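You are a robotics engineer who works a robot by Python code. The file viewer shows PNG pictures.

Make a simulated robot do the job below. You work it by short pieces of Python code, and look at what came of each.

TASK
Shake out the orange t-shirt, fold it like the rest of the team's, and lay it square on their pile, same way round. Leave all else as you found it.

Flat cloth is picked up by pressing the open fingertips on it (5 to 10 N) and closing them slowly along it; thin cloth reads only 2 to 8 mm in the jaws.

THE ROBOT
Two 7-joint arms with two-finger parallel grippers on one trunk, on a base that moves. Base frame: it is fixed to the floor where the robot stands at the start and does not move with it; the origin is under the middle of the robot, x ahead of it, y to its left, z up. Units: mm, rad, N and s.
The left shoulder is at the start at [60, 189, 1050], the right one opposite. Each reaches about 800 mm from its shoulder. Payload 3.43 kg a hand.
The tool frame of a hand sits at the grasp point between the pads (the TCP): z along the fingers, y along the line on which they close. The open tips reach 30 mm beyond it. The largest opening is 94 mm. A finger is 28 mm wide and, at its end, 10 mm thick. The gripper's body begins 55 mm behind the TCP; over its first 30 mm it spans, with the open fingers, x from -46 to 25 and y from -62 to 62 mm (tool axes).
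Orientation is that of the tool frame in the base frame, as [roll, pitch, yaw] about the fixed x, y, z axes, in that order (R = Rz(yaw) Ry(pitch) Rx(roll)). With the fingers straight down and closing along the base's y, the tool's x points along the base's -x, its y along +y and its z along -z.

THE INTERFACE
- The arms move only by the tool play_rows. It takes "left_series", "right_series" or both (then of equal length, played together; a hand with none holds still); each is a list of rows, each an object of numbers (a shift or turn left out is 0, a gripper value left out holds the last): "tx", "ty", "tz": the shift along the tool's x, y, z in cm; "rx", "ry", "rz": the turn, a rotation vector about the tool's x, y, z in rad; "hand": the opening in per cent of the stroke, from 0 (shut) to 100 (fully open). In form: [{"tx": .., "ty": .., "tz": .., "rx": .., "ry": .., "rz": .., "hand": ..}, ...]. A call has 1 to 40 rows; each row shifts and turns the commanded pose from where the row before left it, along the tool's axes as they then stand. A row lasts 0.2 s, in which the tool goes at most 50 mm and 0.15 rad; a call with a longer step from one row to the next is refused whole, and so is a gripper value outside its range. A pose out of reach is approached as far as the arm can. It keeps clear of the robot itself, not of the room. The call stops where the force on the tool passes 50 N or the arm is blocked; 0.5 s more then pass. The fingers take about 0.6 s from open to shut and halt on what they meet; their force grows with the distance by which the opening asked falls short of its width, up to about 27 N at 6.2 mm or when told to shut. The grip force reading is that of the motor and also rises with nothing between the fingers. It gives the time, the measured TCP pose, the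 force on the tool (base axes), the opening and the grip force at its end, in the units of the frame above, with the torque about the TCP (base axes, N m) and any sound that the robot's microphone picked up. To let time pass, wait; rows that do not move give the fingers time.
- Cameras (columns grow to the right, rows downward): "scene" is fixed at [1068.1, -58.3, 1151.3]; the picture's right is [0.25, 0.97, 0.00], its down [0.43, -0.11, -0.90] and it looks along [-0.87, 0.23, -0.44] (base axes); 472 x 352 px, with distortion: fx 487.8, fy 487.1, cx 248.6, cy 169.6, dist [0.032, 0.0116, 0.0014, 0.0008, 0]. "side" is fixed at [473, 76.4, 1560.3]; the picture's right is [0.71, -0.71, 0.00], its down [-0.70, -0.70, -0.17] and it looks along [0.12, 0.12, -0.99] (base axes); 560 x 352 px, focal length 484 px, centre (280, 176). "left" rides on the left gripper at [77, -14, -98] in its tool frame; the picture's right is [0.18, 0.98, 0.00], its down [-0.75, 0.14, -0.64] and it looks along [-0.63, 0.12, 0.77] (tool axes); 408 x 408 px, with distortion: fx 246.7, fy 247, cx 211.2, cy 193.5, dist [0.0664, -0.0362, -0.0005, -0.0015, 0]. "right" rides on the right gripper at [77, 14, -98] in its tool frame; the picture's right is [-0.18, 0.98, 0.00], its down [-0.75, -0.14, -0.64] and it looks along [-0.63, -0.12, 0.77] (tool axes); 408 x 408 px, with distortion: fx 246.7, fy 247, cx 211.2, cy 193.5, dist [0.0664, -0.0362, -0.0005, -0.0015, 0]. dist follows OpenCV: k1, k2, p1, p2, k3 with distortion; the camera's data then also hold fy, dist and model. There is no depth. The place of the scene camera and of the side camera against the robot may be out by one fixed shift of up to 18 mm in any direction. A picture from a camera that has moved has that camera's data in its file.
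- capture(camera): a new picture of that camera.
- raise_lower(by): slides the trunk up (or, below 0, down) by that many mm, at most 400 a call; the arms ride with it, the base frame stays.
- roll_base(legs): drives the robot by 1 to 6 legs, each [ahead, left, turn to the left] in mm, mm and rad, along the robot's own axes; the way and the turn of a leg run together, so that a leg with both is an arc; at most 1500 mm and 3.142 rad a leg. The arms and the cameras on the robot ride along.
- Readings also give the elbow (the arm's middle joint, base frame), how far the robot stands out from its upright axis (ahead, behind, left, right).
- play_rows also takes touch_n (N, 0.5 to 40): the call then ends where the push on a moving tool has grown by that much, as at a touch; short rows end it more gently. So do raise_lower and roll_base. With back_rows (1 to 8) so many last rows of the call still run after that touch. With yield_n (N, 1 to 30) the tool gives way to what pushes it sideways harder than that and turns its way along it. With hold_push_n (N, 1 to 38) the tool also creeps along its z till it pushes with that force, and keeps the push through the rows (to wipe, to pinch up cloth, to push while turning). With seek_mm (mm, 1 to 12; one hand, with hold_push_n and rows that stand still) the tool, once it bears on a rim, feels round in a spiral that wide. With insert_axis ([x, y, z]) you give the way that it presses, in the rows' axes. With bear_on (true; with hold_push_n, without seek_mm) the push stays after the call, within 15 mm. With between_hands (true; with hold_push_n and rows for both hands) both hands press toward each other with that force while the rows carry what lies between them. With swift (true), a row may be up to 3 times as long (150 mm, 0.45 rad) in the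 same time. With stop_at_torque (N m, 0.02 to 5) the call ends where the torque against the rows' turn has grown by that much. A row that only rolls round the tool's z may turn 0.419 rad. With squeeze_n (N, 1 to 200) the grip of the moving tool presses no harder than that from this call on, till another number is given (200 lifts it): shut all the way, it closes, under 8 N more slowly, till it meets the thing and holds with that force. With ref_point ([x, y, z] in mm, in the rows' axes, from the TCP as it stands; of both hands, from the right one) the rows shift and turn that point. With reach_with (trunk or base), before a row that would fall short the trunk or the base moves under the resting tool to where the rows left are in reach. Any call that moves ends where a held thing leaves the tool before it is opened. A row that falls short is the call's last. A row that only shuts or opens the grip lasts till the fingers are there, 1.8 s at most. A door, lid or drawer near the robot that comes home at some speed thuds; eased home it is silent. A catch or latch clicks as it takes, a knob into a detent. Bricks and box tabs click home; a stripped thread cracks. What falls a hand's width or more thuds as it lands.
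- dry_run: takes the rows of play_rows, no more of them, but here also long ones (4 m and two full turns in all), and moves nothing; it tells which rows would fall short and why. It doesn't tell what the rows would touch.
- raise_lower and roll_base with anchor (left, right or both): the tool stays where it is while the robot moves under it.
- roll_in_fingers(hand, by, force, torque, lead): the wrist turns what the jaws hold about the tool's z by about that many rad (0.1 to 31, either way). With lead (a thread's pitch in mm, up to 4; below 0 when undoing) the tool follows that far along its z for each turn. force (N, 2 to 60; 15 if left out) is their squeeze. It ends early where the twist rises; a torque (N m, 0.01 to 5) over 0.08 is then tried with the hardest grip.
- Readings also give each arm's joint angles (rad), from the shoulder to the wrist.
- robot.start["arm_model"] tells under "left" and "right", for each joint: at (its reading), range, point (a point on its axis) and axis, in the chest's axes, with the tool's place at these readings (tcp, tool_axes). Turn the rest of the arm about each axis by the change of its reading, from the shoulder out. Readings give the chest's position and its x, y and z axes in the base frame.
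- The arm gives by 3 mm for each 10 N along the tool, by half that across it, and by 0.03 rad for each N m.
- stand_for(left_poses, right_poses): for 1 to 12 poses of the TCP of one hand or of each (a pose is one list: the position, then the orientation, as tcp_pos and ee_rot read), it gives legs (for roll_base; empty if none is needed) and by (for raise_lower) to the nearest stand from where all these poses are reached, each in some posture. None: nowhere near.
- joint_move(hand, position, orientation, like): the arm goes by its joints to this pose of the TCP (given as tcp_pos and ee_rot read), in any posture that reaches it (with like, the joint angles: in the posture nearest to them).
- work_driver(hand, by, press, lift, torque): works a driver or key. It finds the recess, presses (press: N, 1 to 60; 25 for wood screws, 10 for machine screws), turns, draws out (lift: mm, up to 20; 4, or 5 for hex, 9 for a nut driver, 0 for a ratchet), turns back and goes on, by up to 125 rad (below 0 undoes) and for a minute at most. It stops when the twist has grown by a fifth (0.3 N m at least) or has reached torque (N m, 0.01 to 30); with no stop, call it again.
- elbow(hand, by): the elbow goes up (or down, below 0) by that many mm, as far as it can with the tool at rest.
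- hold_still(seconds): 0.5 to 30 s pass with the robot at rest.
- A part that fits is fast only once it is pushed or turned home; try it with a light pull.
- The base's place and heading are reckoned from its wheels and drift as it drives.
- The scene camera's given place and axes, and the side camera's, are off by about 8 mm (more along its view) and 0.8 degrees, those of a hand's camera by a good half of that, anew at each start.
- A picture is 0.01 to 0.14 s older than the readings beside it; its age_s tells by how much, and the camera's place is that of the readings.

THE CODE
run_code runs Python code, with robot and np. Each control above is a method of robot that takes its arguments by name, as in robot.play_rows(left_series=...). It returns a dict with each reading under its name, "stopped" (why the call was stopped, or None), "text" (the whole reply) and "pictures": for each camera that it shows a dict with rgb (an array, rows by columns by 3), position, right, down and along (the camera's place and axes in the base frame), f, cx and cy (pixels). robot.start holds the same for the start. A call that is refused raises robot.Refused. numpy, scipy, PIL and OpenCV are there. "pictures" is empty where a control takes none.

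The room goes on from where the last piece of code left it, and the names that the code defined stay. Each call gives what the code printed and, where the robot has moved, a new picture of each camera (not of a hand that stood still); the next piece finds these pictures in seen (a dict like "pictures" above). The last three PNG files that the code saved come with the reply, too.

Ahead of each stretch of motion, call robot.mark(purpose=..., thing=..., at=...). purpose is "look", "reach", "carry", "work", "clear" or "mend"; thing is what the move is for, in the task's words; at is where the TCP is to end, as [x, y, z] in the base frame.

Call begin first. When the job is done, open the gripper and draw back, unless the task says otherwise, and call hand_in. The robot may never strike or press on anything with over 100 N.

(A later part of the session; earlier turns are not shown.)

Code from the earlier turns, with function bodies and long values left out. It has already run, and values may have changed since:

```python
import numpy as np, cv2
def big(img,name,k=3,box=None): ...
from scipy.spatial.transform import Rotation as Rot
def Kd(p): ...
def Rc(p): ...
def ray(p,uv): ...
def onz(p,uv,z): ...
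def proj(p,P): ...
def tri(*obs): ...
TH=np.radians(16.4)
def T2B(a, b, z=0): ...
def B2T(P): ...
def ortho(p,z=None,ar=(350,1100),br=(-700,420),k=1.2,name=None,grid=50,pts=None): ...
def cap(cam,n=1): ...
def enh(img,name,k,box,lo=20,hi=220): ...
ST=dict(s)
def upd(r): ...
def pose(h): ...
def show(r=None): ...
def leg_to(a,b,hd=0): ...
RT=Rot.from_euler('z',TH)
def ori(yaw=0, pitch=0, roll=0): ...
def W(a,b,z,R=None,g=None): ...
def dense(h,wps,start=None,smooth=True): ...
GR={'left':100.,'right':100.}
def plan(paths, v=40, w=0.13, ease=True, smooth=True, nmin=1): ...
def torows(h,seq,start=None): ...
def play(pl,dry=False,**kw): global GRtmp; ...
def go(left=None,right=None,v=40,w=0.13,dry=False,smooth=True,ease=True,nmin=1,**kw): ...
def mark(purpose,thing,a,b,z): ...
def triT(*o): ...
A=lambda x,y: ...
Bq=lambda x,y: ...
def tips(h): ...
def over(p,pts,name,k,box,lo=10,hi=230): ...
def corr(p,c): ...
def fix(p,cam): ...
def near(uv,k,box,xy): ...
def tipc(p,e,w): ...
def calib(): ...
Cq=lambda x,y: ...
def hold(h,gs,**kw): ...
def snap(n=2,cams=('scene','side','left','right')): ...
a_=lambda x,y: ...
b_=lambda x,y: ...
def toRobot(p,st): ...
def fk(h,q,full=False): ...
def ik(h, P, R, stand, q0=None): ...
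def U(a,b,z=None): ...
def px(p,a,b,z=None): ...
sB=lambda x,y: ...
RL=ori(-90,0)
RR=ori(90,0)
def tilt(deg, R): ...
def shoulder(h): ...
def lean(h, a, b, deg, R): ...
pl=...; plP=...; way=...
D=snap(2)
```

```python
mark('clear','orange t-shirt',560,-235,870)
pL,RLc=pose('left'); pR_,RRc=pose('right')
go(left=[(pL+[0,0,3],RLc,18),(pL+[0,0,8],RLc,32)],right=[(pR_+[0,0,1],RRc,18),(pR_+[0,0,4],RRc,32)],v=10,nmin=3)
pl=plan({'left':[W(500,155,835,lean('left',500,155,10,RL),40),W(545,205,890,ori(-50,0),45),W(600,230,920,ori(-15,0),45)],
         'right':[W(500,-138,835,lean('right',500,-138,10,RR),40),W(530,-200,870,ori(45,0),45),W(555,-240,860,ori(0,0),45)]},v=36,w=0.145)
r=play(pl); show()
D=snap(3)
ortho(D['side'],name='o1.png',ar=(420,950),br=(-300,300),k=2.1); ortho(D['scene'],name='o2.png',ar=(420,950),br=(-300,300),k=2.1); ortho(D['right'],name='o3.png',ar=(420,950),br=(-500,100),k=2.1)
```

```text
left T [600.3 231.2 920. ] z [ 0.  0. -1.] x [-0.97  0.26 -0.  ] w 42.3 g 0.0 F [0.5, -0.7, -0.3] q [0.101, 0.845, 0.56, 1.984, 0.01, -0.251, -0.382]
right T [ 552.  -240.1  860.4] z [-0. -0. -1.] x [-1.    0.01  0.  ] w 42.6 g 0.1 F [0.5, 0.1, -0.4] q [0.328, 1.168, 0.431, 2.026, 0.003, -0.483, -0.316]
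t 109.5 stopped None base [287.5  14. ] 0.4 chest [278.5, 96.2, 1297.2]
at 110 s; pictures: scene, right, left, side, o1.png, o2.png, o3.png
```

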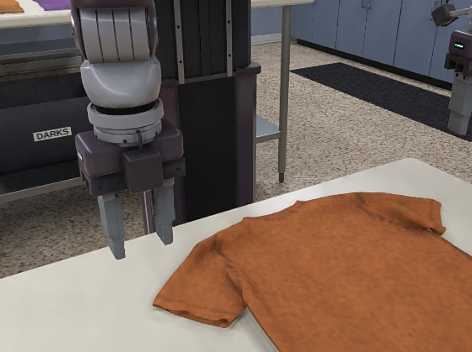

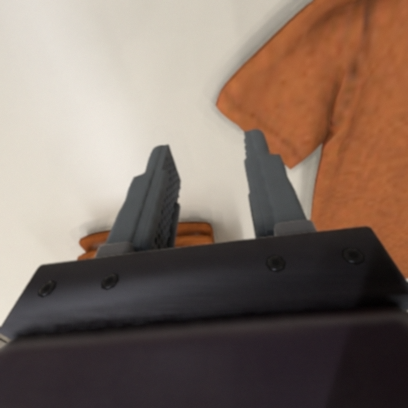

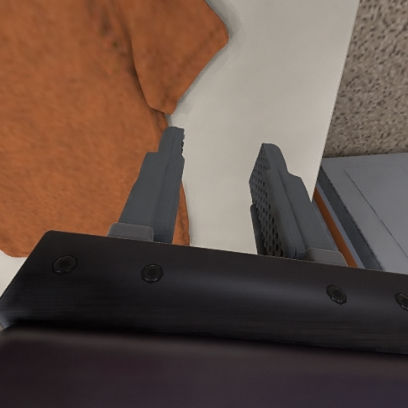

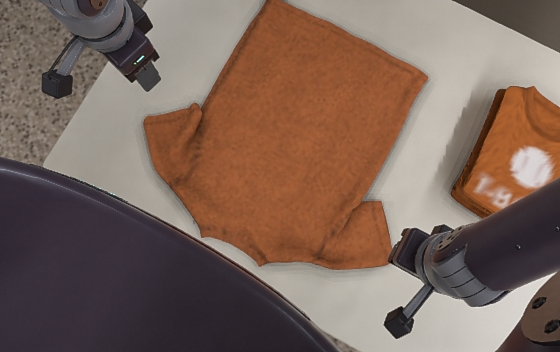

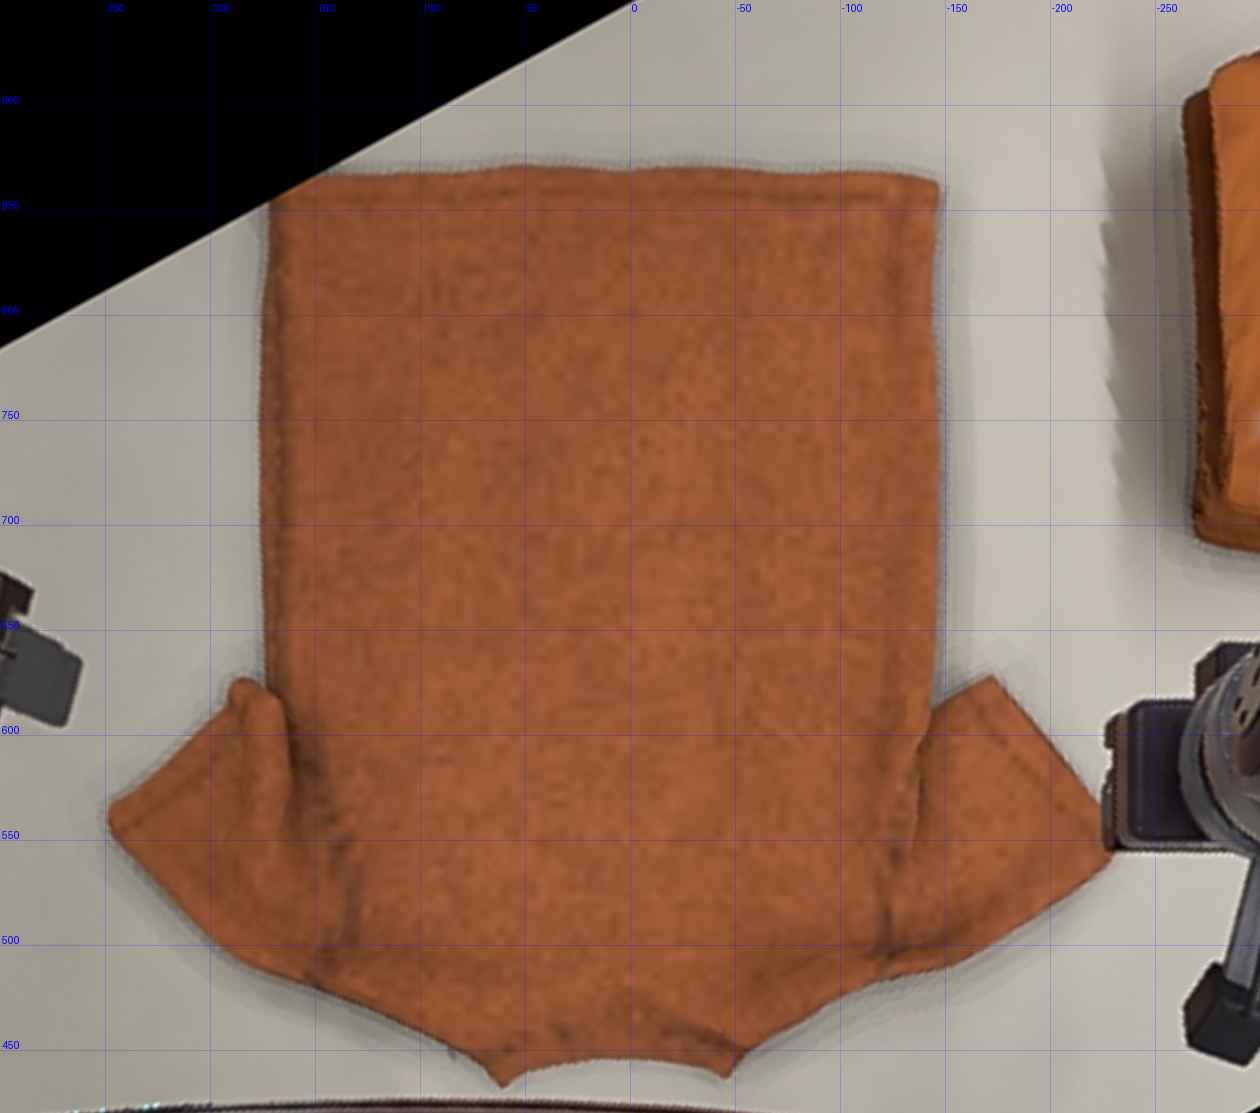

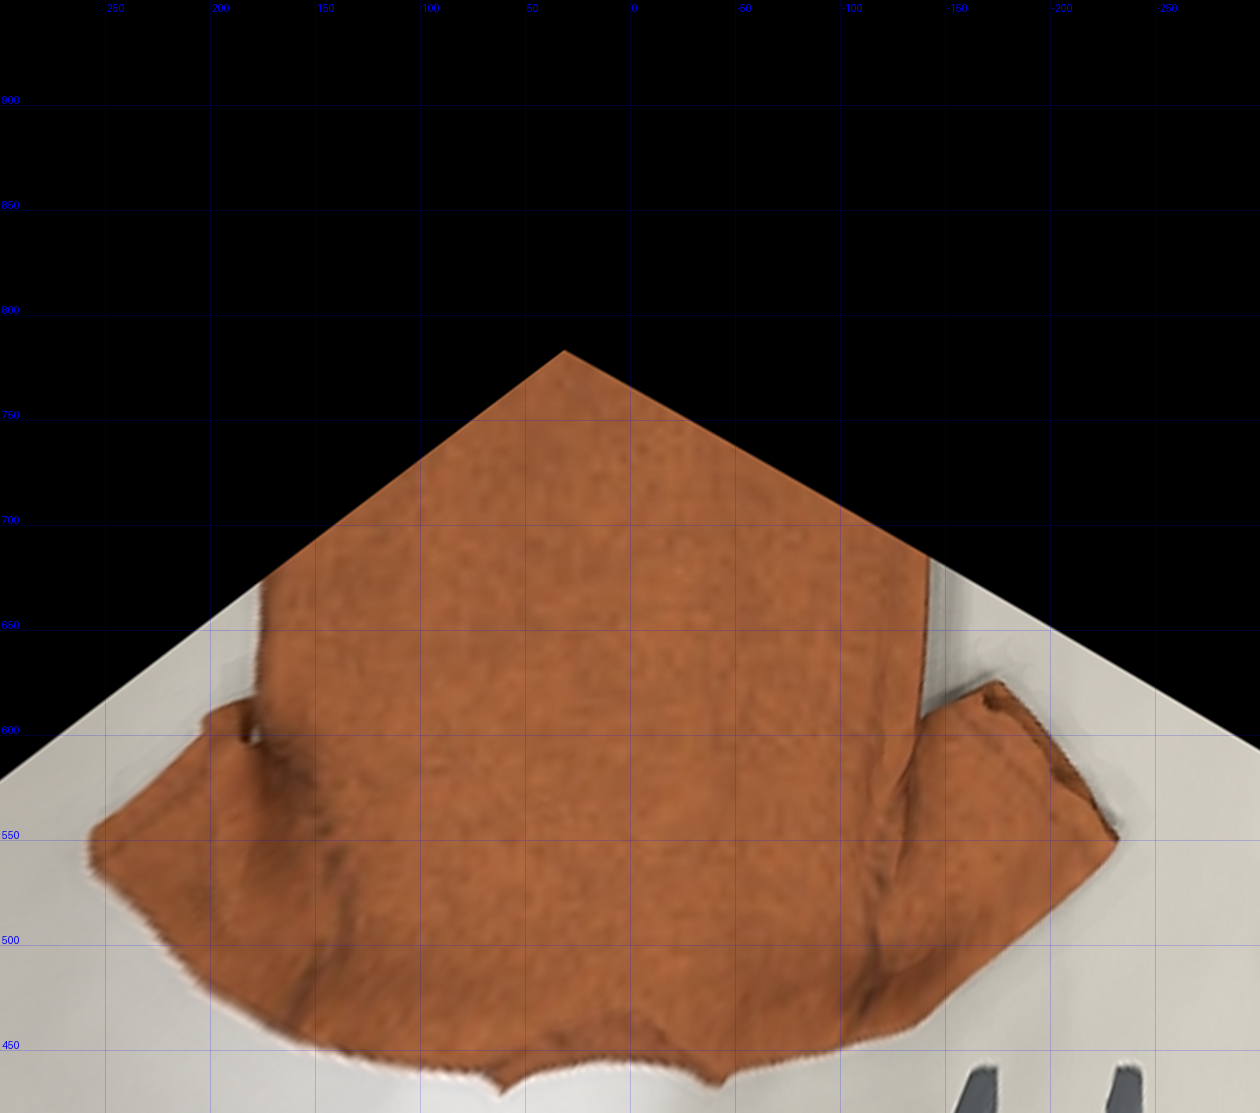

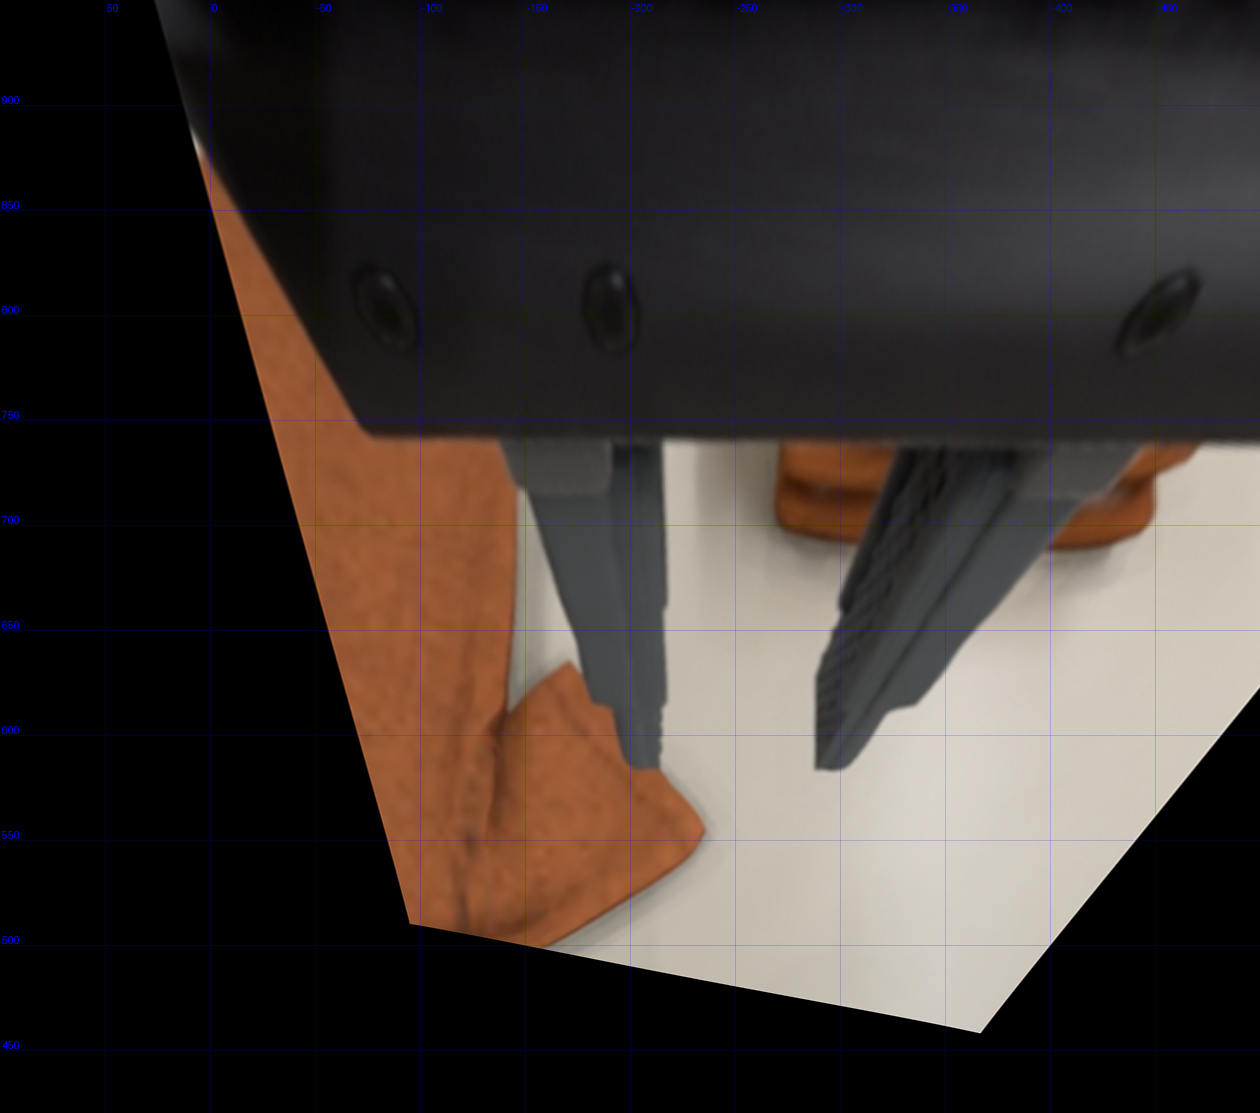

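```python
def fkw(h,q,stand):
    P,M,pts=fk(h,q,True); C=T2B(stand[0],stand[1],stand[3]); Rb=Rot.from_euler('z',TH+np.radians(stand[2]))
    f=lambda p:Rb.apply(p)+C
    cy=-14 if h=='left' else 14
    caps=[(f(pts[1]),f(pts[2]),58),(f(pts[2]),f(pts[3]),55),(f(pts[3]),f(pts[4]),50),(f(pts[4]),f(pts[5]),45),(f(pts[5]),f(P+M@[0,0,-125]),50),
          (f(P+M@[-8,-35,-85]),f(P+M@[-8,35,-85]),40),(f(P+M@[-50,0,-95]),f(P+M@[-50,0,-75]),26),(f(P+M@[82,cy,-104]),f(P+M@[30,0,-130]),26),(f(P+M@[0,0,-50]),f(P+M@[0,0,20]),20)]
    return caps
def capd(A_,B_):
    best=(1e9,None); t=np.linspace(0,1,12)[:,None]
    for i,(a0,a1,ra) in enumerate(A_):
        pa=a0+(a1-a0)*t
        for j,(b0,b1,rb) in enumerate(B_):
            pb=b0+(b1-b0)*t; d=np.sqrt(((pa[:,None]-pb[None])**2).sum(-1)).min()-ra-rb
            if d<best[0]: best=(round(d),(i,j))
    return best
def test(stand,Lp,Rp):
    ql=qr=None
    for (pl_,Rl_),(pr_,Rr_) in zip(Lp,Rp):
        el,ql=ik('left',T2B(*pl_),Rl_,stand,ql); er,qr=ik('right',T2B(*pr_),Rr_,stand,qr)
        print(pl_,pr_,'err',round(el,1),round(er,1),'gap',capd(fkw('left',ql,stand),fkw('right',qr,stand)),ql.round(2),qr.round(2))
for stand,pit in(((287,14,0,1150),25),((320,-30,0,1150),10),((287,-60,0,1120),10)):
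    print(stand,pit)
    Rh=ori(-10,pit)
    test(stand,[((846,-138,772),Rh),((846,-75,815),Rh),((846,-35,785),Rh),((846,-35,785),Rh),((846,-35,785),Rh)],
        [((553,-222,772),ori()),((553,-140,870),ori()),((553,-75,885),ori()),((553,-20,870),ori(0,0,20)),((553,38,790),ori(0,0,25))])
```

```text
(287, 14, 0, 1150) 25
(846, -138, 772) (553, -222, 772) err 0.0 0.0 gap (103, (7, 6)) [-0.67  1.42  0.25  0.69 -0.48  0.44  0.9 ] [ 0.22  0.61  0.96  1.84  0.   -0.26 -0.22]
(846, -75, 815) (553, -140, 870) err 0.0 0.0 gap (79, (2, 3)) [-0.56  1.08  0.45  0.96 -0.6   0.29  0.93] [-0.17  0.26  0.82  2.14  0.   -0.08  0.17]
(846, -35, 785) (553, -75, 885) err 0.0 0.0 gap (48, (1, 3)) [-0.49  1.07  0.58  0.92 -0.71  0.2   0.99] [-0.45  0.28  0.72  2.15  0.14  0.    0.31]
(846, -35, 785) (553, -20, 870) err 0.0 0.0 gap (72, (1, 3)) [-0.49  1.07  0.58  0.92 -0.71  0.2   0.99] [-0.39 -0.04  1.29  1.76  1.59  0.32 -1.18]
(846, -35, 785) (553, 38, 790) err 0.0 0.0 gap (37, (1, 2)) [-0.49  1.07  0.58  0.92 -0.71  0.2   0.99] [-0.55  0.2   1.57  1.27  1.9   0.39 -1.33]
(320, -30, 0, 1150) 10
(846, -138, 772) (553, -222, 772) err 0.0 0.0 gap (86, (2, 2)) [-0.59  1.36  0.19  0.87 -0.13  0.57  0.52] [ 0.02  0.57  1.06  1.89  0.   -0.38 -0.02]
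(846, -75, 815) (553, -140, 870) err 0.0 0.0 gap (63, (1, 2)) [-0.48  1.1   0.29  1.14 -0.12  0.45  0.41] [-0.43  0.23  0.86  2.18 -0.   -0.13  0.43]
(846, -35, 785) (553, -75, 885) err 0.0 0.0 gap (45, (1, 3)) [-0.41  1.12  0.33  1.16 -0.11  0.36  0.34] [-0.69  0.24  0.76  2.13  0.13  0.    0.56]
(846, -35, 785) (553, -20, 870) err 0.0 0.0 gap (88, (1, 3)) [-0.41  1.12  0.33  1.16 -0.11  0.36  0.34] [-0.64 -0.31  1.59  1.6   1.39  0.28 -0.72]
(846, -35, 785) (553, 38, 790) err 0.0 0.0 gap (50, (1, 2)) [-0.41  1.12  0.33  1.16 -0.11  0.36  0.34] [-0.78  0.14  1.66  1.19  2.05  0.35 -1.25]
(287, -60, 0, 1120) 10
(846, -138, 772) (553, -222, 772) err 0.0 0.0 gap (85, (2, 2)) [-0.51  1.33  0.16  0.86 -0.09  0.63  0.41] [-0.13  0.49  0.94  1.94  0.   -0.23  0.13]
(846, -75, 815) (553, -140, 870) err 0.0 0.0 gap (73, (1, 3)) [-0.4   1.08  0.25  1.1  -0.07  0.54  0.29] [-0.49  0.2   0.74  2.13  0.    0.07  0.48]
(846, -35, 785) (553, -75, 885) err 0.0 0.0 gap (42, (1, 3)) [-0.33  1.11  0.28  1.12 -0.06  0.45  0.2 ] [-0.7   0.23  0.66  2.04  0.    0.21  0.7 ]
(846, -35, 785) (553, -20, 870) err 0.0 0.0 gap (76, (1, 3)) [-0.33  1.11  0.28  1.12 -0.06  0.45  0.2 ] [-0.66 -0.27  1.49  1.5   0.94  0.34 -0.23]
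(846, -35, 785) (553, 38, 790) err 0.0 0.0 gap (57, (1, 2)) [-0.33  1.11  0.28  1.12 -0.06  0.45  0.2 ] [-0.77  0.08  1.66  1.05  1.46  0.31 -0.64]
at 110 s; pictures: none, as the robot has not moved
```

```python
mark('reach','right side of the t-shirt (sleeve and hem corner)',846,-138,775)
r=upd(robot.raise_lower(by=-147,anchor='both')); show()
Rh=ori(-8,22)
pl=plan({'left':[W(730,60,900,ori(-10,12),47),W(836,-120,835,Rh,47),W(851,-136,797,Rh,47)],
         'right':[W(553,-235,835,ori(),47),W(553,-225,812,ori(),47),W(553,-222,797,ori(),47)]},v=42)
r=play(pl,dry=True)
```

```text
left T [600.4 229.3 921.5] z [-0.  0. -1.] x [-0.96  0.26  0.  ] w 42.3 g 0.0 F [-0.3, 0.6, 0.0] q [0.099, 0.745, 0.613, 1.991, 0.01, -0.213, -0.382]
right T [ 552.  -240.3  862.3] z [-0. -0. -1.] x [-1.  0.  0.] w 42.6 g 0.0 F [0.0, 0.2, -0.1] q [0.328, 1.082, 0.471, 2.058, 0.005, -0.468, -0.321]
t 112.1 stopped None base [287.5  14. ] 0.4 chest [277.8, 95.8, 1280.9]
13 rows: left hand would fall short: row 12, 13 (row 12: the arm would meet the robot's body; short by 9.0 mm and 0.0 rad; the last pose is in reach with the trunk moved by -50.0 mm; with reach_with the robot looks for a place from which the rows are in reach)
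at 112 s; pictures: scene, side
```

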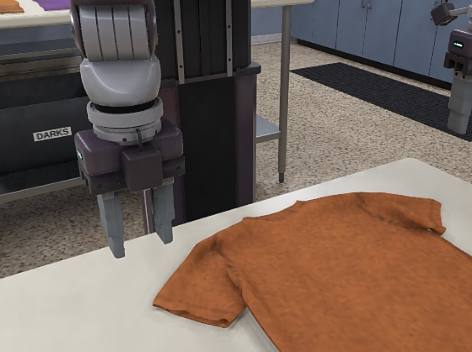

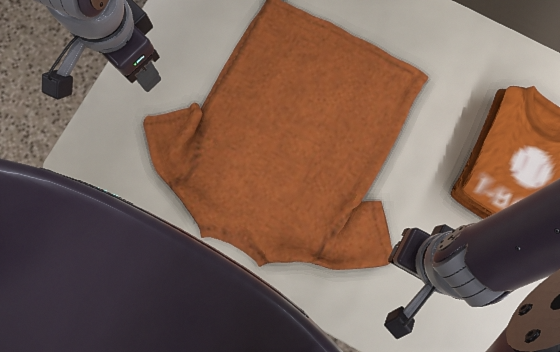

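```python
print({k:v for k,v in ST.items() if k not in('arm_model',) and 'left_' not in k and 'right_' not in k})
def p6(p,R): return [float(x) for x in p]+[float(x) for x in R.as_euler('xyz')]
r=robot.stand_for(left_poses=[p6(T2B(851,-136,772),Rh),p6(T2B(851,-35,785),Rh),p6(T2B(560,237,772),ori())],right_poses=[p6(T2B(553,-222,772),ori()),p6(T2B(553,38,785),ori()),p6(T2B(851,163,772),ori(8,22))])
print(r['text'] if isinstance(r,dict) else r)
```

```text
{'stopped': None, 'text': 'time: 0.0\nleft_tcp_pos: [435.0, 274.0, 1001.0]\nleft_ee_rot: [3.141, -0.002, 3.141]\nleft_contact_force: [-0.1, -0.1, -0.4]\nleft_moment: [-0.01, -0.01, 0.03]\nleft_width: 94.0\nleft_grasp_force: 0.0\nleft_joint angles: [0.223, 0.302, 0.105, 1.773, 0.0, 0.96, -0.223]\nleft_elbow: [196.4, 218.0, 1332.6]\nright_tcp_pos: [344.8, -60.8, 968.8]\nright_ee_rot: [-3.141, -0.002, -3.141]\nright_contact_force: [0.0, -0.3, -0.8]\nright_moment: [0.03, -0.06, 0.04]\nright_width: 94.1\nright_grasp_force: 0.0\nright_joint angles: [-0.422, 0.063, 0.293, 2.014, 0.0, 0.771, 0.422]\nright_elbow: [147.6, -147.2, 1344.0]\ntrunk travel left (down, up): [-622.0, 368.0]\nrobot x, y, heading: [3.1, -0.1, -0.005]\nstands out: [482.0, 230.0, 336.0, 275.0]\nchest position: [1.7, -0.1, 1048.9]\nchest axes: [[1.0, 0.0, -0.0012], [0.0, 1.0, -0.0005], [0.0012, 0.0005, 1.0]]', 'time': 112.1, 'trunk travel left (down, up)': [-854.0, 136.0], 'robot x, y, heading': [271.9, 94.6, 0.293], 'stands out': [419.0, 255.0, 267.0, 347.0], 'chest position': [277.8, 95.8, 1280.9], 'chest axes': [[0.9573, 0.289, -0.0016], [-0.289, 0.9573, 0.0002], [0.0016, 0.0002, 1.0]], 'pictures': {'scene': {'position': array([1068.1,  -58.3, 1151.3]), 'right': array([0.2532, 0.9674, 0.    ]), 'down': array([ 0.4272, -0.1118, -0.8972]), 'along': array([-0.868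 ,  0.2272, -0.4415]), 'f': 487.8, 'cx': 248.6, 'cy': 169.6, 'fy': 487.1, 'dist': array([0.032 , 0.0116, 0.0014, 0.0008, 0.    ]), 'model': 'radial', 'age_s': 0.122, 'rgb': array([[[191, 128,  78],
        [192, 129,  78],
        [191, 129,  78],
        ...,
        [ 90, 100, 120],
        [ 89,  99, 119],
        [ 90,  98, 119]],

       [[191, 128,  78],
        [192, 129,  78],
        [192, 130,  79],
        ...,
        [ 90, 100, 120],
        [ 89,  99, 119],
        [ 90,  99, 119]],

       [[191, 128,  77],
        [189, 127,  77],
        [189, 126,  77],
        ...,
        [ 90, 100, 120],
        [ 89,  99, 119],
        [ 89,  99, 119]],

       ...,

       [[218, 214, 204],
        [217, 213, 204],
        [218, 214, 204],
        ...,
        [171, 165, 155],
        [171, 166, 156],
        [172, 167, 157]],

       [[217, 214, 204],
        [217, 213, 204],
        [218, 214, 205],
        ...,
        [171, 166, 156],
        [172, 167, 157],
        [173, 168, 158]],

       [[215, 212, 202],
        [217, 213, 203],
        [218, 214, 204],
        ...,
        [169, 164, 154],
        [172, 167, 157],
        [173, 168, 157]]], shape=(352, 472, 3), dtype=uint8)}, 'right': {'position': array([ 268.1,  -45.7, 1066.4]), 'right': array([ 1.843e-01,  9.828e-01, -2.000e-04]), 'down': array([ 0.754 , -0.1413,  0.6415]), 'along': array([ 0.6305, -0.1184, -0.7672]), 'f': 246.7, 'cx': 211.2, 'cy': 193.5, 'fy': 247.0, 'dist': array([ 0.0664, -0.0362, -0.0005, -0.0015,  0.    ]), 'model': 'radial', 'age_s': 0.108, 'rgb': array([[[135, 123, 109],
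        [125, 114,  99],
        [116, 105,  90],
        ...,
        [120, 108,  94],
        [122, 110,  96],
        [119, 107,  94]],

       [[147, 134, 120],
        [135, 124, 109],
        [124, 113,  99],
        ...,
        [121, 109,  95],
        [122, 111,  97],
        [121, 109,  95]],

       [[156, 143, 129],
        [149, 138, 123],
        [140, 129, 115],
        ...,
        [123, 110,  97],
        [123, 111,  97],
        [122, 110,  95]],

       ...,

       [[ 51,  44,  48],
        [ 51,  44,  49],
        [ 51,  44,  49],
        ...,
        [ 37,  33,  36],
        [ 37,  33,  36],
        [ 37,  32,  36]],

       [[ 51,  46,  49],
        [ 50,  44,  48],
        [ 51,  45,  49],
        ...,
        [ 38,  33,  36],
        [ 37,  32,  35],
        [ 38,  33,  36]],

       [[ 49,  45,  49],
        [ 49,  43,  48],
        [ 50,  43,  48],
        ...,
        [ 38,  33,  36],
        [ 37,  32,  35],
        [ 39,  33,  36]]], shape=(408, 408, 3), dtype=uint8)}, 'left': {'position': array([ 359. ,  259.6, 1097.4]), 'right': array([-0.1828,  0.9831, -0.001 ]), 'down': array([0.7535, 0.1407, 0.6422]), 'along': array([ 0.6315,  0.1168, -0.7666]), 'f': 246.7, 'cx': 211.2, 'cy': 193.5, 'fy': 247.0, 'dist': array([ 0.0664, -0.0362, -0.0005, -0.0015,  0.    ]), 'model': 'radial', 'age_s': 0.135, 'rgb': array([[[205, 200, 194],
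        [206, 200, 195],
        [207, 200, 195],
        ...,
        [195, 186, 176],
        [195, 187, 177],
        [181, 173, 162]],

       [[205, 199, 193],
        [205, 198, 194],
        [205, 199, 194],
        ...,
        [194, 186, 177],
        [192, 184, 174],
        [174, 165, 154]],

       [[204, 198, 193],
        [205, 198, 194],
        [206, 199, 195],
        ...,
        [195, 187, 177],
        [189, 181, 171],
        [166, 157, 146]],

       ...,

       [[ 33,  25,  31],
        [ 35,  26,  32],
        [ 34,  26,  31],
        ...,
        [ 50,  43,  52],
        [ 50,  43,  52],
        [ 49,  42,  51]],

       [[ 33,  27,  31],
        [ 34,  27,  31],
        [ 34,  26,  31],
        ...,
        [ 50,  43,  52],
        [ 50,  43,  52],
        [ 51,  44,  54]],

       [[ 33,  27,  30],
        [ 33,  28,  32],
        [ 32,  26,  30],
        ...,
        [ 51,  44,  52],
        [ 50,  43,  52],
        [ 49,  43,  52]]], shape=(408, 408, 3), dtype=uint8)}, 'side': {'position': array([ 473. ,   76.4, 1560.3]), 'right': array([ 0.7086, -0.7057,  0.    ]), 'down': array([-0.6956, -0.6984, -0.1684]), 'along': array([ 0.1189,  0.1193, -0.9857]), 'f': 483.6, 'cx': 280.0, 'cy': 176.0, 'age_s': 0.107, 'rgb': array([[[118, 109,  97],
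        [116, 106,  95],
        [117, 106,  95],
        ...,
        [ 91,  82,  74],
        [ 91,  82,  74],
        [ 92,  83,  75]],

       [[102,  92,  81],
        [110, 100,  90],
        [116, 105,  95],
        ...,
        [ 90,  82,  75],
        [ 91,  83,  75],
        [ 92,  83,  76]],

       [[ 78,  68,  58],
        [ 94,  84,  74],
        [108,  98,  88],
        ...,
        [ 90,  82,  75],
        [ 91,  82,  75],
        [ 92,  83,  76]],

       ...,

       [[118, 108,  98],
        [ 97,  86,  77],
        [ 79,  68,  60],
        ...,
        [211, 208, 203],
        [211, 208, 202],
        [210, 207, 201]],

       [[120, 110, 101],
        [101,  90,  81],
        [ 99,  88,  80],
        ...,
        [210, 207, 202],
        [209, 205, 200],
        [210, 207, 201]],

       [[127, 117, 108],
        [115, 104,  96],
        [117, 105,  97],
        ...,
        [210, 207, 202],
        [210, 206, 201],
        [210, 206, 201]]], shape=(352, 560, 3), dtype=uint8)}}, "right joints allow a turn about the tool's z of": [3.316, -2.618], 'stopped in row 5 (right hand)': "the force on the tool changed by as much as was asked; the commanded pose now lies on the row's line, as far along as the tool got", "left joints allow a turn about the tool's z of": [2.618, -3.316], 'right hand out of reach, approached as far as the arm can': 'row 1'}
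legs: []
by: -300.0
at 112 s; pictures: scene, side
```

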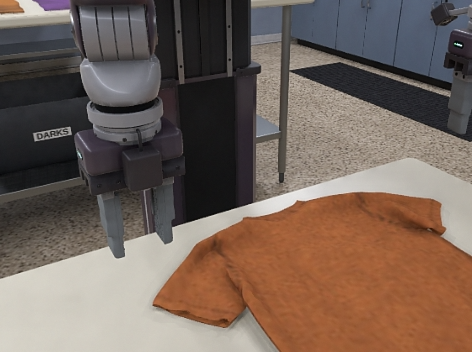

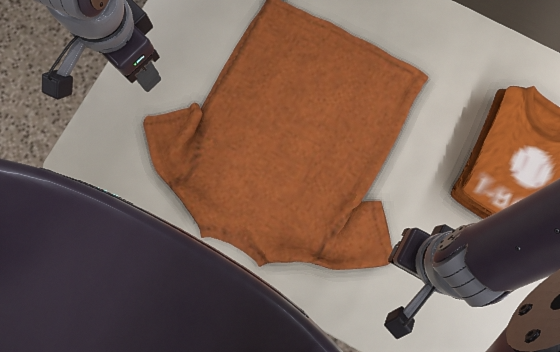

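```python
def sf(l=None,r=None):
    kw={}
    if l: kw['left_poses']=[p6(T2B(*p),R) for p,R in l]
    if r: kw['right_poses']=[p6(T2B(*p),R) for p,R in r]
    o=robot.stand_for(**kw); return o['text'].replace('\n',' ') if o else None
for nm,l,rr in (('Lhem',[((851,-136,772),Rh)],None),('Lhem2',[((851,-35,785),Rh)],None),('Lsl',[((560,237,772),ori())],None),
  ('Rsl',None,[((553,-222,772),ori())]),('Rsl2',None,[((553,38,785),ori())]),('Rhem',None,[((851,163,772),ori(8,22))]),
  ('Lhem30',[((851,-136,772),ori(-20,30))],None),('Lhem p',[((851,-136,772),ori(-33,22))],None)):
    print(nm,sf(l,rr))
```

```text
Lhem legs: [[75.0, -75.0, 0.0]] by: -200.0
Lhem2 legs: [[75.0, 0.0, 0.0]] by: -100.0
Lsl legs: [] by: 0.0
Rsl legs: [] by: 0.0
Rsl2 legs: [] by: 0.0
Rhem legs: [[75.0, 0.0, 0.0]] by: -300.0
Lhem30 legs: [[75.0, -75.0, 0.0]] by: -100.0
Lhem p legs: [[75.0, -75.0, 0.0]] by: -100.0
at 112 s; pictures: scene, side
```

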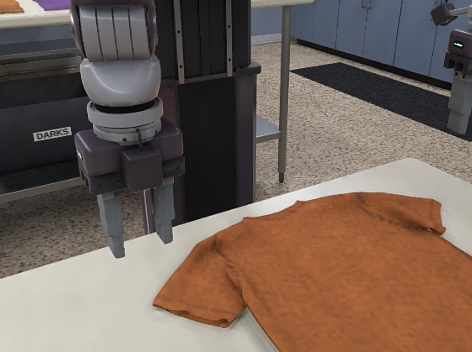

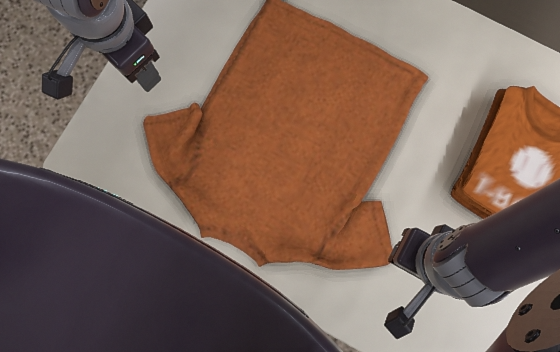

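```python
r=upd(robot.raise_lower(by=-125,anchor='both')); show(); print([l for l in r['text'].split('\n') if not l.startswith(('left_','right_'))])
```

```text
left T [598.6 229.7 922.3] z [-0.  0. -1.] x [-0.96  0.26  0.  ] w 42.3 g 0.1 F [0.5, -0.1, 0.3] q [0.098, 0.639, 0.658, 2.005, 0.017, -0.164, -0.387]
right T [ 553.9 -240.6  863.6] z [-0. -0. -1.] x [-1.  0.  0.] w 42.6 g 0.1 F [0.3, -0.4, -0.2] q [0.326, 0.988, 0.506, 2.093, 0.005, -0.443, -0.319]
t 114.4 stopped None base [287.5  14. ] 0.4 chest [278.4, 96.5, 1262.8]
['time: 114.4', 'right hand out of reach, approached as far as the arm can: row 1', 'trunk travel left (down, up): [-835.0, 155.0]', 'robot x, y, heading: [271.9, 94.6, 0.293]', 'stands out: [412.0, 255.0, 266.0, 344.0]', 'chest position: [278.4, 96.5, 1262.8]', 'chest axes: [[0.9573, 0.289, -0.0015], [-0.289, 0.9573, 0.0002], [0.0015, 0.0002, 1.0]]']
at 114 s; pictures: scene, side
```

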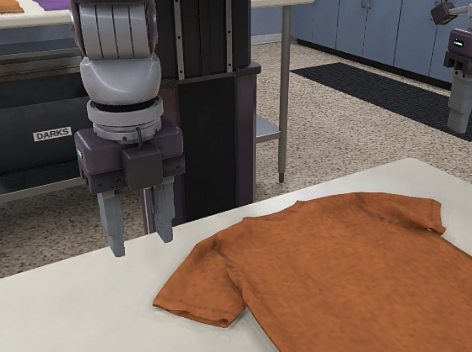

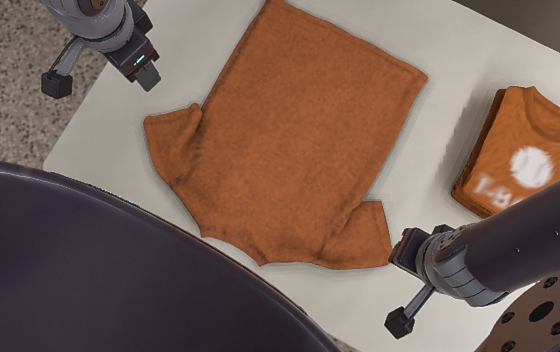

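```python
Rh=ori(-15,27)
pl=plan({'left':[W(730,50,905,ori(-15,15),47),W(835,-139,880,Rh,47)],
         'right':[W(553,-232,872,ori(),47),W(553,-222,880,ori(),47)]},v=42)
r=play(pl,dry=True)
if 'every row' in r['text']:
    play(pl); show()
    r=upd(robot.raise_lower(by=-88)); show()
    D=snap(2,('left','right'))
    for h in('left','right'):
        p,R=pose(h); tp=tips(h); pts=tp+[0,0,-(tp[:,2].min()-744)]
        over(D[h],pts,h+'.png',4,(70,20,340,250),hi=220)
```

```text
12 rows: every row is in reach
left T [ 835.8 -138.   878.5] z [ 0.44 -0.12 -0.89] x [-0.86  0.23 -0.46] w 43.3 g 0.2 F [-0.3, 0.3, 0.3] q [-0.684, 1.576, -0.243, 1.206, 2.281, -0.244, -1.925]
right T [ 550.5 -222.1  879.7] z [ 0.    0.01 -1.  ] x [-1.  0.  0.] w 44.7 g 0.1 F [0.4, -0.1, 0.6] q [0.246, 0.929, 0.517, 2.154, -0.012, -0.459, -0.225]
t 118.1 stopped None base [287.5  14. ] 0.4 chest [279.5, 95.4, 1263.6]
left T [ 834.4 -138.8  791.1] z [ 0.44 -0.12 -0.89] x [-0.86  0.23 -0.46] w 43.3 g 0.0 F [-0.3, -1.1, -0.4] q [-0.686, 1.576, -0.229, 1.192, 2.283, -0.246, -1.925]
right T [ 550.1 -221.5  792.1] z [ 0.    0.01 -1.  ] x [-1.  0.  0.] w 44.7 g 0.1 F [-0.2, 0.4, -0.4] q [0.244, 0.929, 0.529, 2.14, -0.009, -0.459, -0.225]
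t 119.7 stopped None base [287.5  14. ] 0.4 chest [278.4, 94.9, 1177.0]
at 120 s; pictures: scene, right, left, side, left.png, right.png
```

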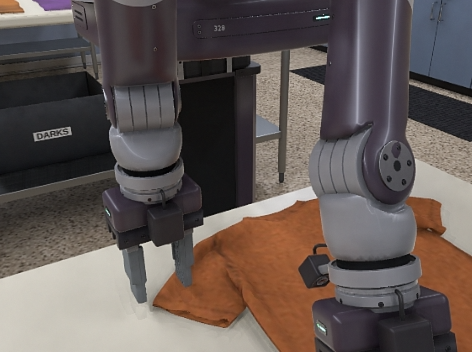

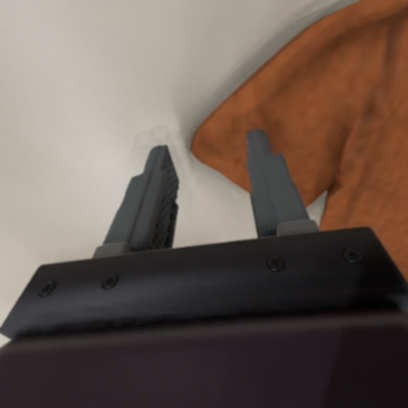

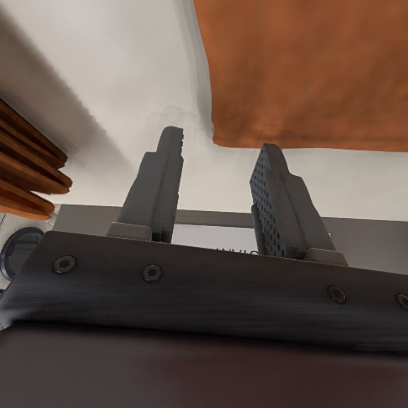

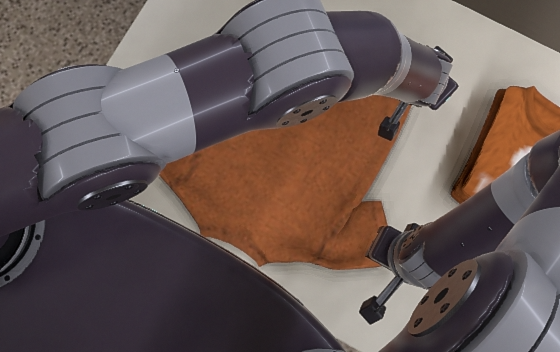

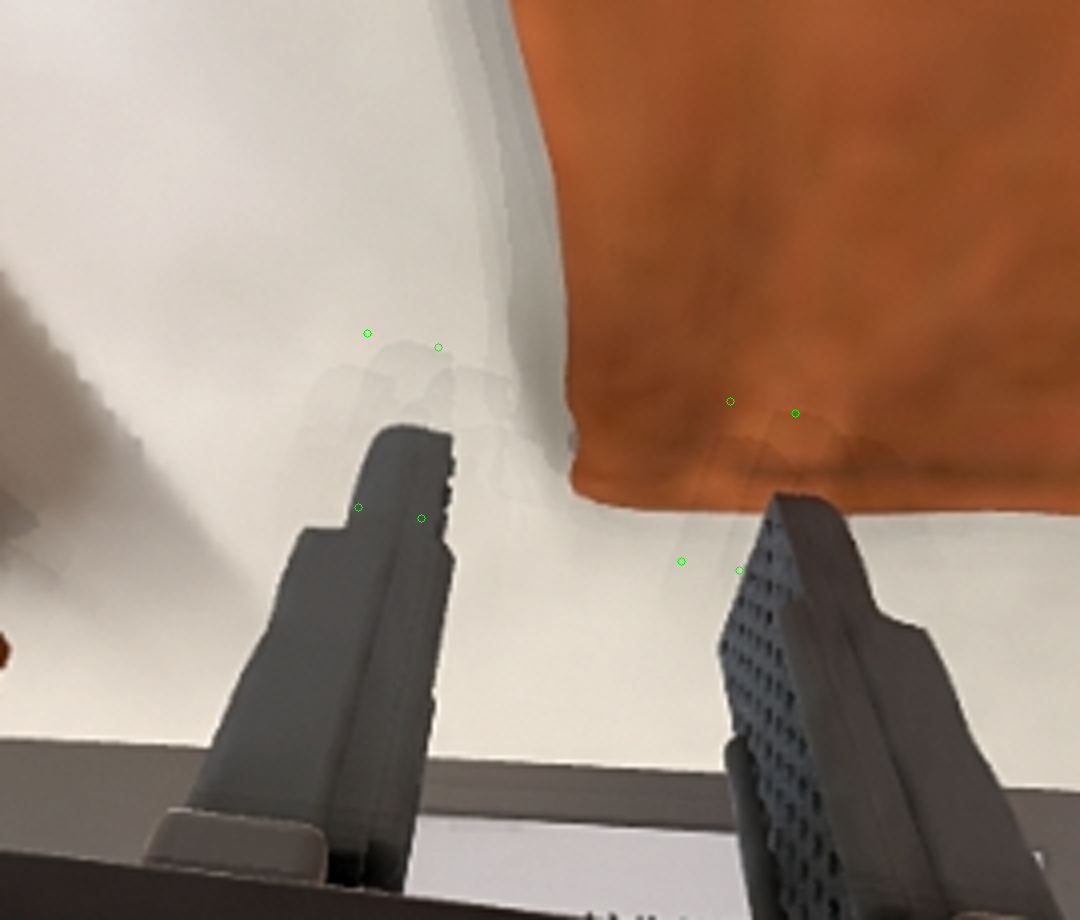

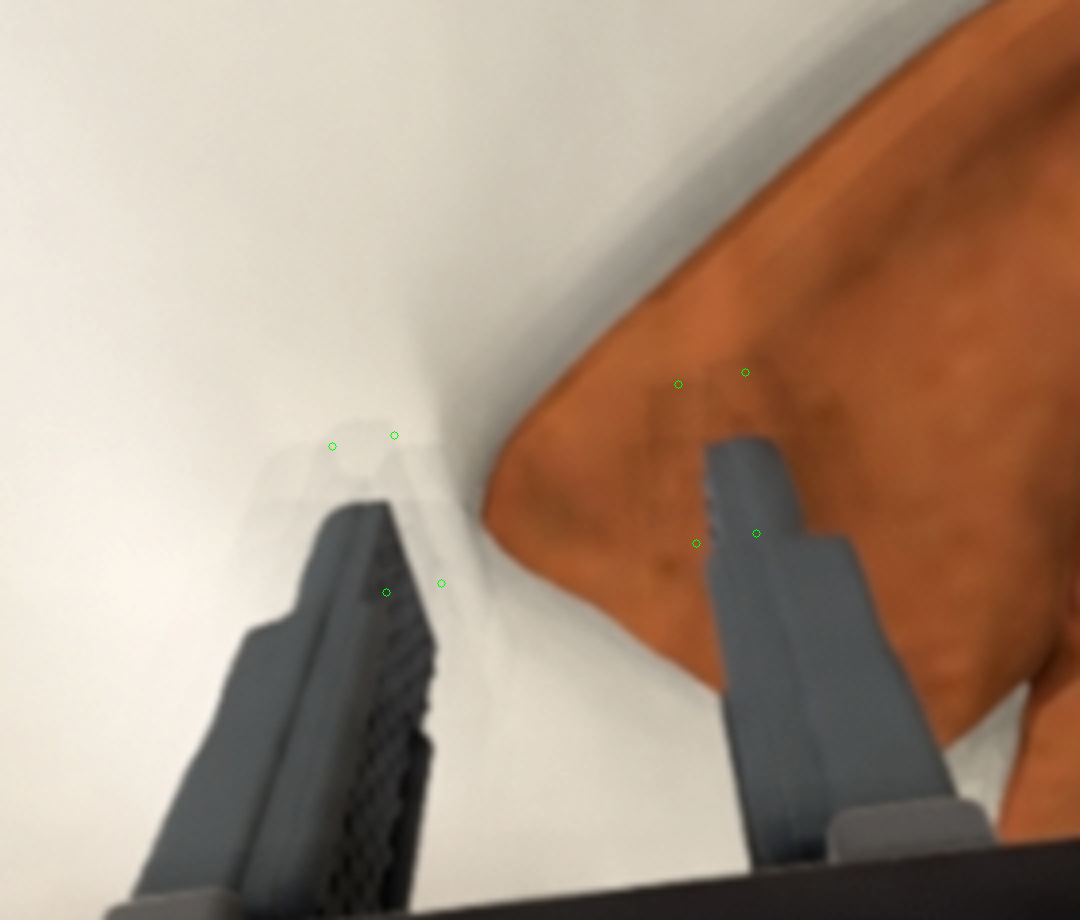

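```python
def pinch(sh,gs=(39,31,23,15,7,0,0,0),pre=4,n=6):
    # sh: {hand: total shift along tool y, mm} while closing
    ser={}
    for h,d in sh.items():
        rows=[{'tx':0.} for i in range(pre)]; g0=GR[h]
        for g in gs:
            rows.append({'hand':float(g),'ty':float(d/10*(g0-g)/GR[h])}); g0=g
        ser[h+'_series']=rows
    r=upd(robot.play_rows(hold_push_n=n,**ser))
    for h in sh: GR[h]=0.
    if r['stopped']: print('STOP',r['stopped'])
    return r
go(left=[W(834,-135,780,Rh)],right=[W(551,-221,777,ori())],v=12)
r=pinch({'left':16,'right':16}); show()
D=snap(1,('left','right','scene'))
enh(D['left']['rgb'],'a.png',4,(110,40,340,240)); enh(D['right']['rgb'],'b.png',4,(100,40,330,240))
```

```text
left T [ 842.  -118.6  774.4] z [ 0.44 -0.12 -0.89] x [-0.86  0.23 -0.46] w 3.0 g 26.8 F [-0.6, -0.9, 6.8] q [-0.648, 1.611, -0.215, 1.161, 2.258, -0.216, -1.927]
right T [ 550.2 -206.8  771.6] z [ 0.01 -0.   -1.  ] x [-1.   -0.01 -0.01] w 3.1 g 27.6 F [-0.5, -1.0, 6.1] q [0.162, 0.995, 0.55, 2.079, 0.003, -0.485, -0.166]
t 123.3 stopped None base [287.6  14. ] 0.4 chest [277.7, 95.2, 1178.0]
at 123 s; pictures: scene, right, left, side, a.png, b.png
```

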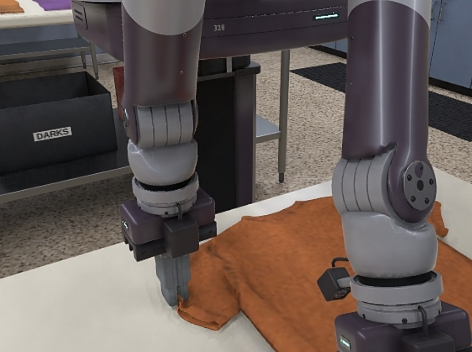

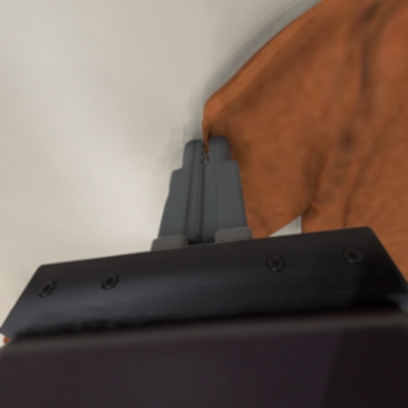

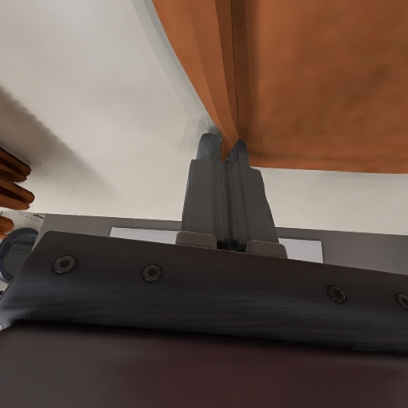

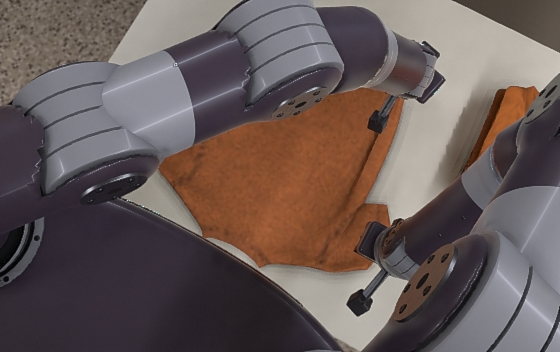

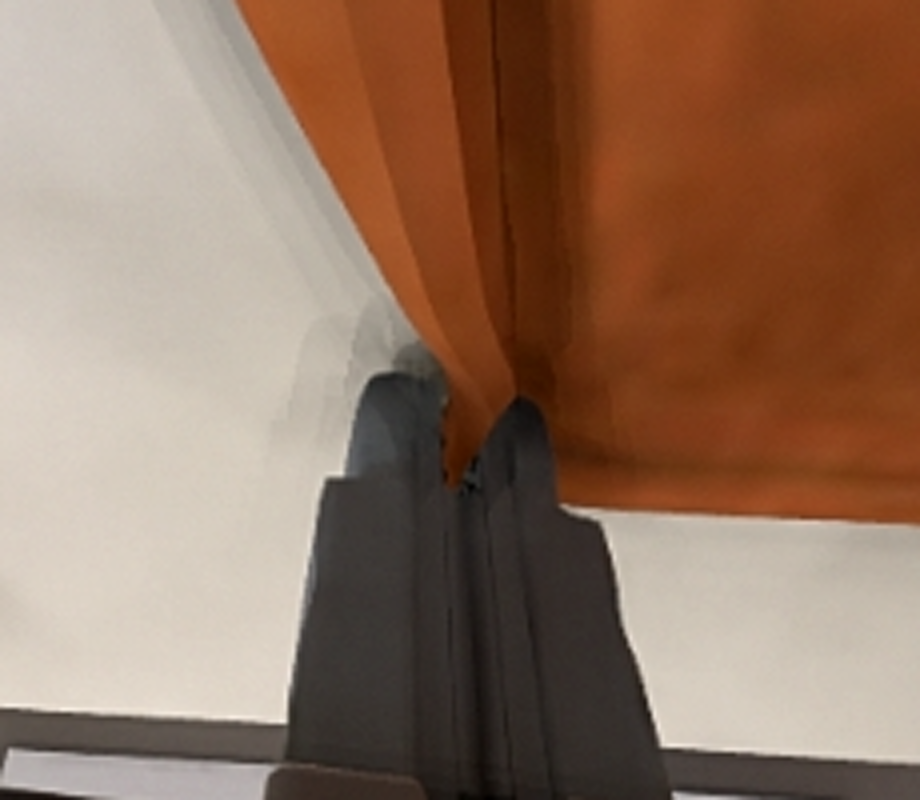

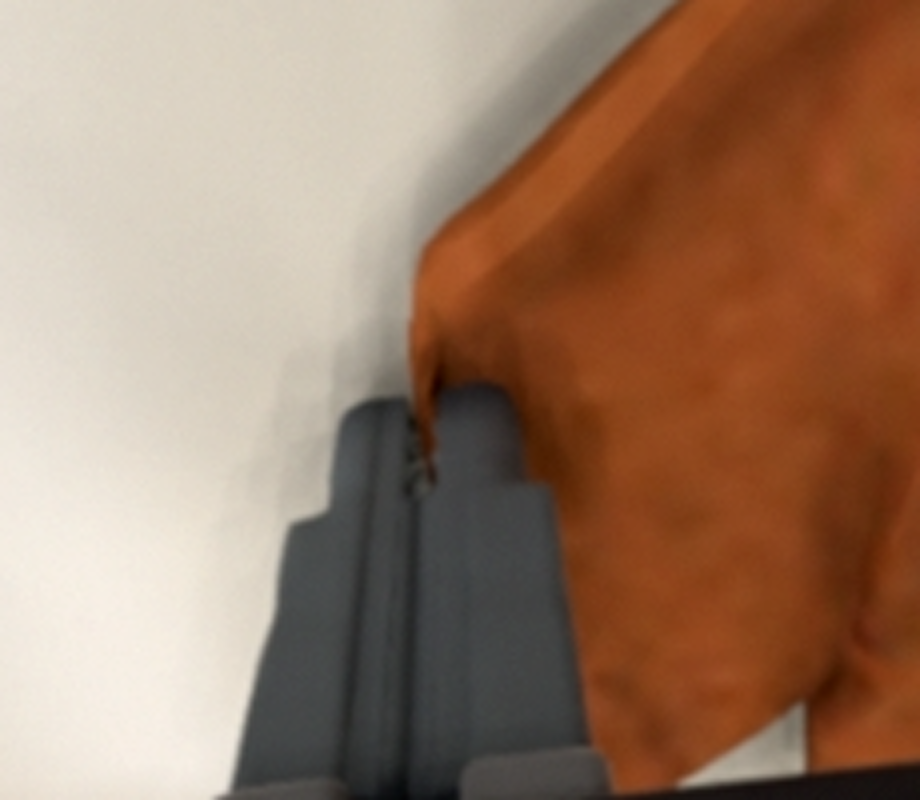

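```python
mark('work','right side of the t-shirt (fold in)',551,37,785)
pl=plan({'left':[W(842,-108,797,Rh),W(842,-84,812,Rh),W(842,-56,806,Rh),W(842,-40,787,Rh)],
         'right':[W(551,-185,822,ori()),W(551,-145,864,ori()),W(551,-100,883,ori()),W(551,-58,882,ori())]},v=22)
r=play(pl,dry=True)
if 'every row' in r['text']:
    play(pl); show()
    D=snap(2)
    ortho(D['side'],name='o1.png',ar=(420,950),br=(-300,300),k=2.1)
```

```text
11 rows: right hand would fall short: row 7, 8 (row 7: the arm would meet the robot's body; short by 6.0 mm and 0.0 rad; the last pose is in reach with the trunk moved by 50.0 mm; with reach_with the robot looks for a place from which the rows are in reach)
at 123 s; pictures: scene, side
```

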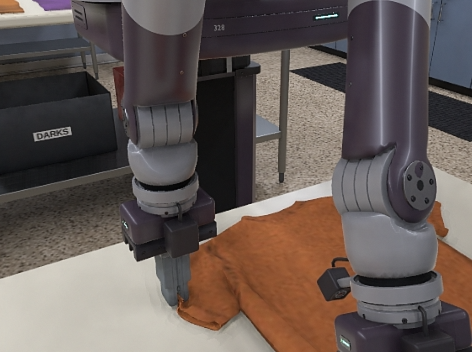

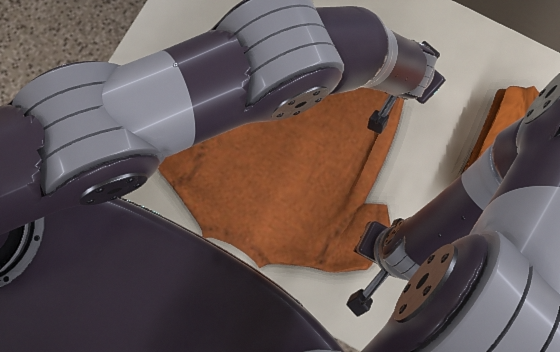

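```python
pl=plan({'left':[W(842,-108,797,Rh),W(842,-84,812,Rh),W(842,-56,806,Rh),W(842,-40,787,Rh)],
         'right':[W(552,-185,820,ori(0,-2)),W(555,-145,860,ori(0,-5)),W(556,-100,877,ori(0,-6)),W(555,-62,876,ori(0,-4))]},v=22)
r=play(pl,dry=True)
if 'every row' in r['text']:
    play(pl); show()
    D=snap(2)
    ortho(D['side'],name='o1.png',ar=(420,950),br=(-300,300),k=2.1)
```

```text
11 rows: every row is in reach
right ends 4.9 mm from aim
left T [841.8 -40.4 785.7] z [ 0.44 -0.12 -0.89] x [-0.86  0.23 -0.45] w 3.0 g 27.1 F [0.0, 1.0, 1.0] q [-0.506, 1.318, 0.134, 1.278, 1.157, -0.117, -0.939]
right T [559.5 -61.1 874.5] z [-0.07 -0.01 -1.  ] x [-1.    0.01  0.07] w 3.1 g 27.3 F [1.1, 0.6, -0.4] q [-0.476, 0.728, 0.284, 2.3, -0.257, -0.108, 0.745]
t 126.8 stopped None base [287.5  14. ] 0.4 chest [279.0, 96.1, 1179.8]
at 127 s; pictures: scene, right, left, side, o1.png
```

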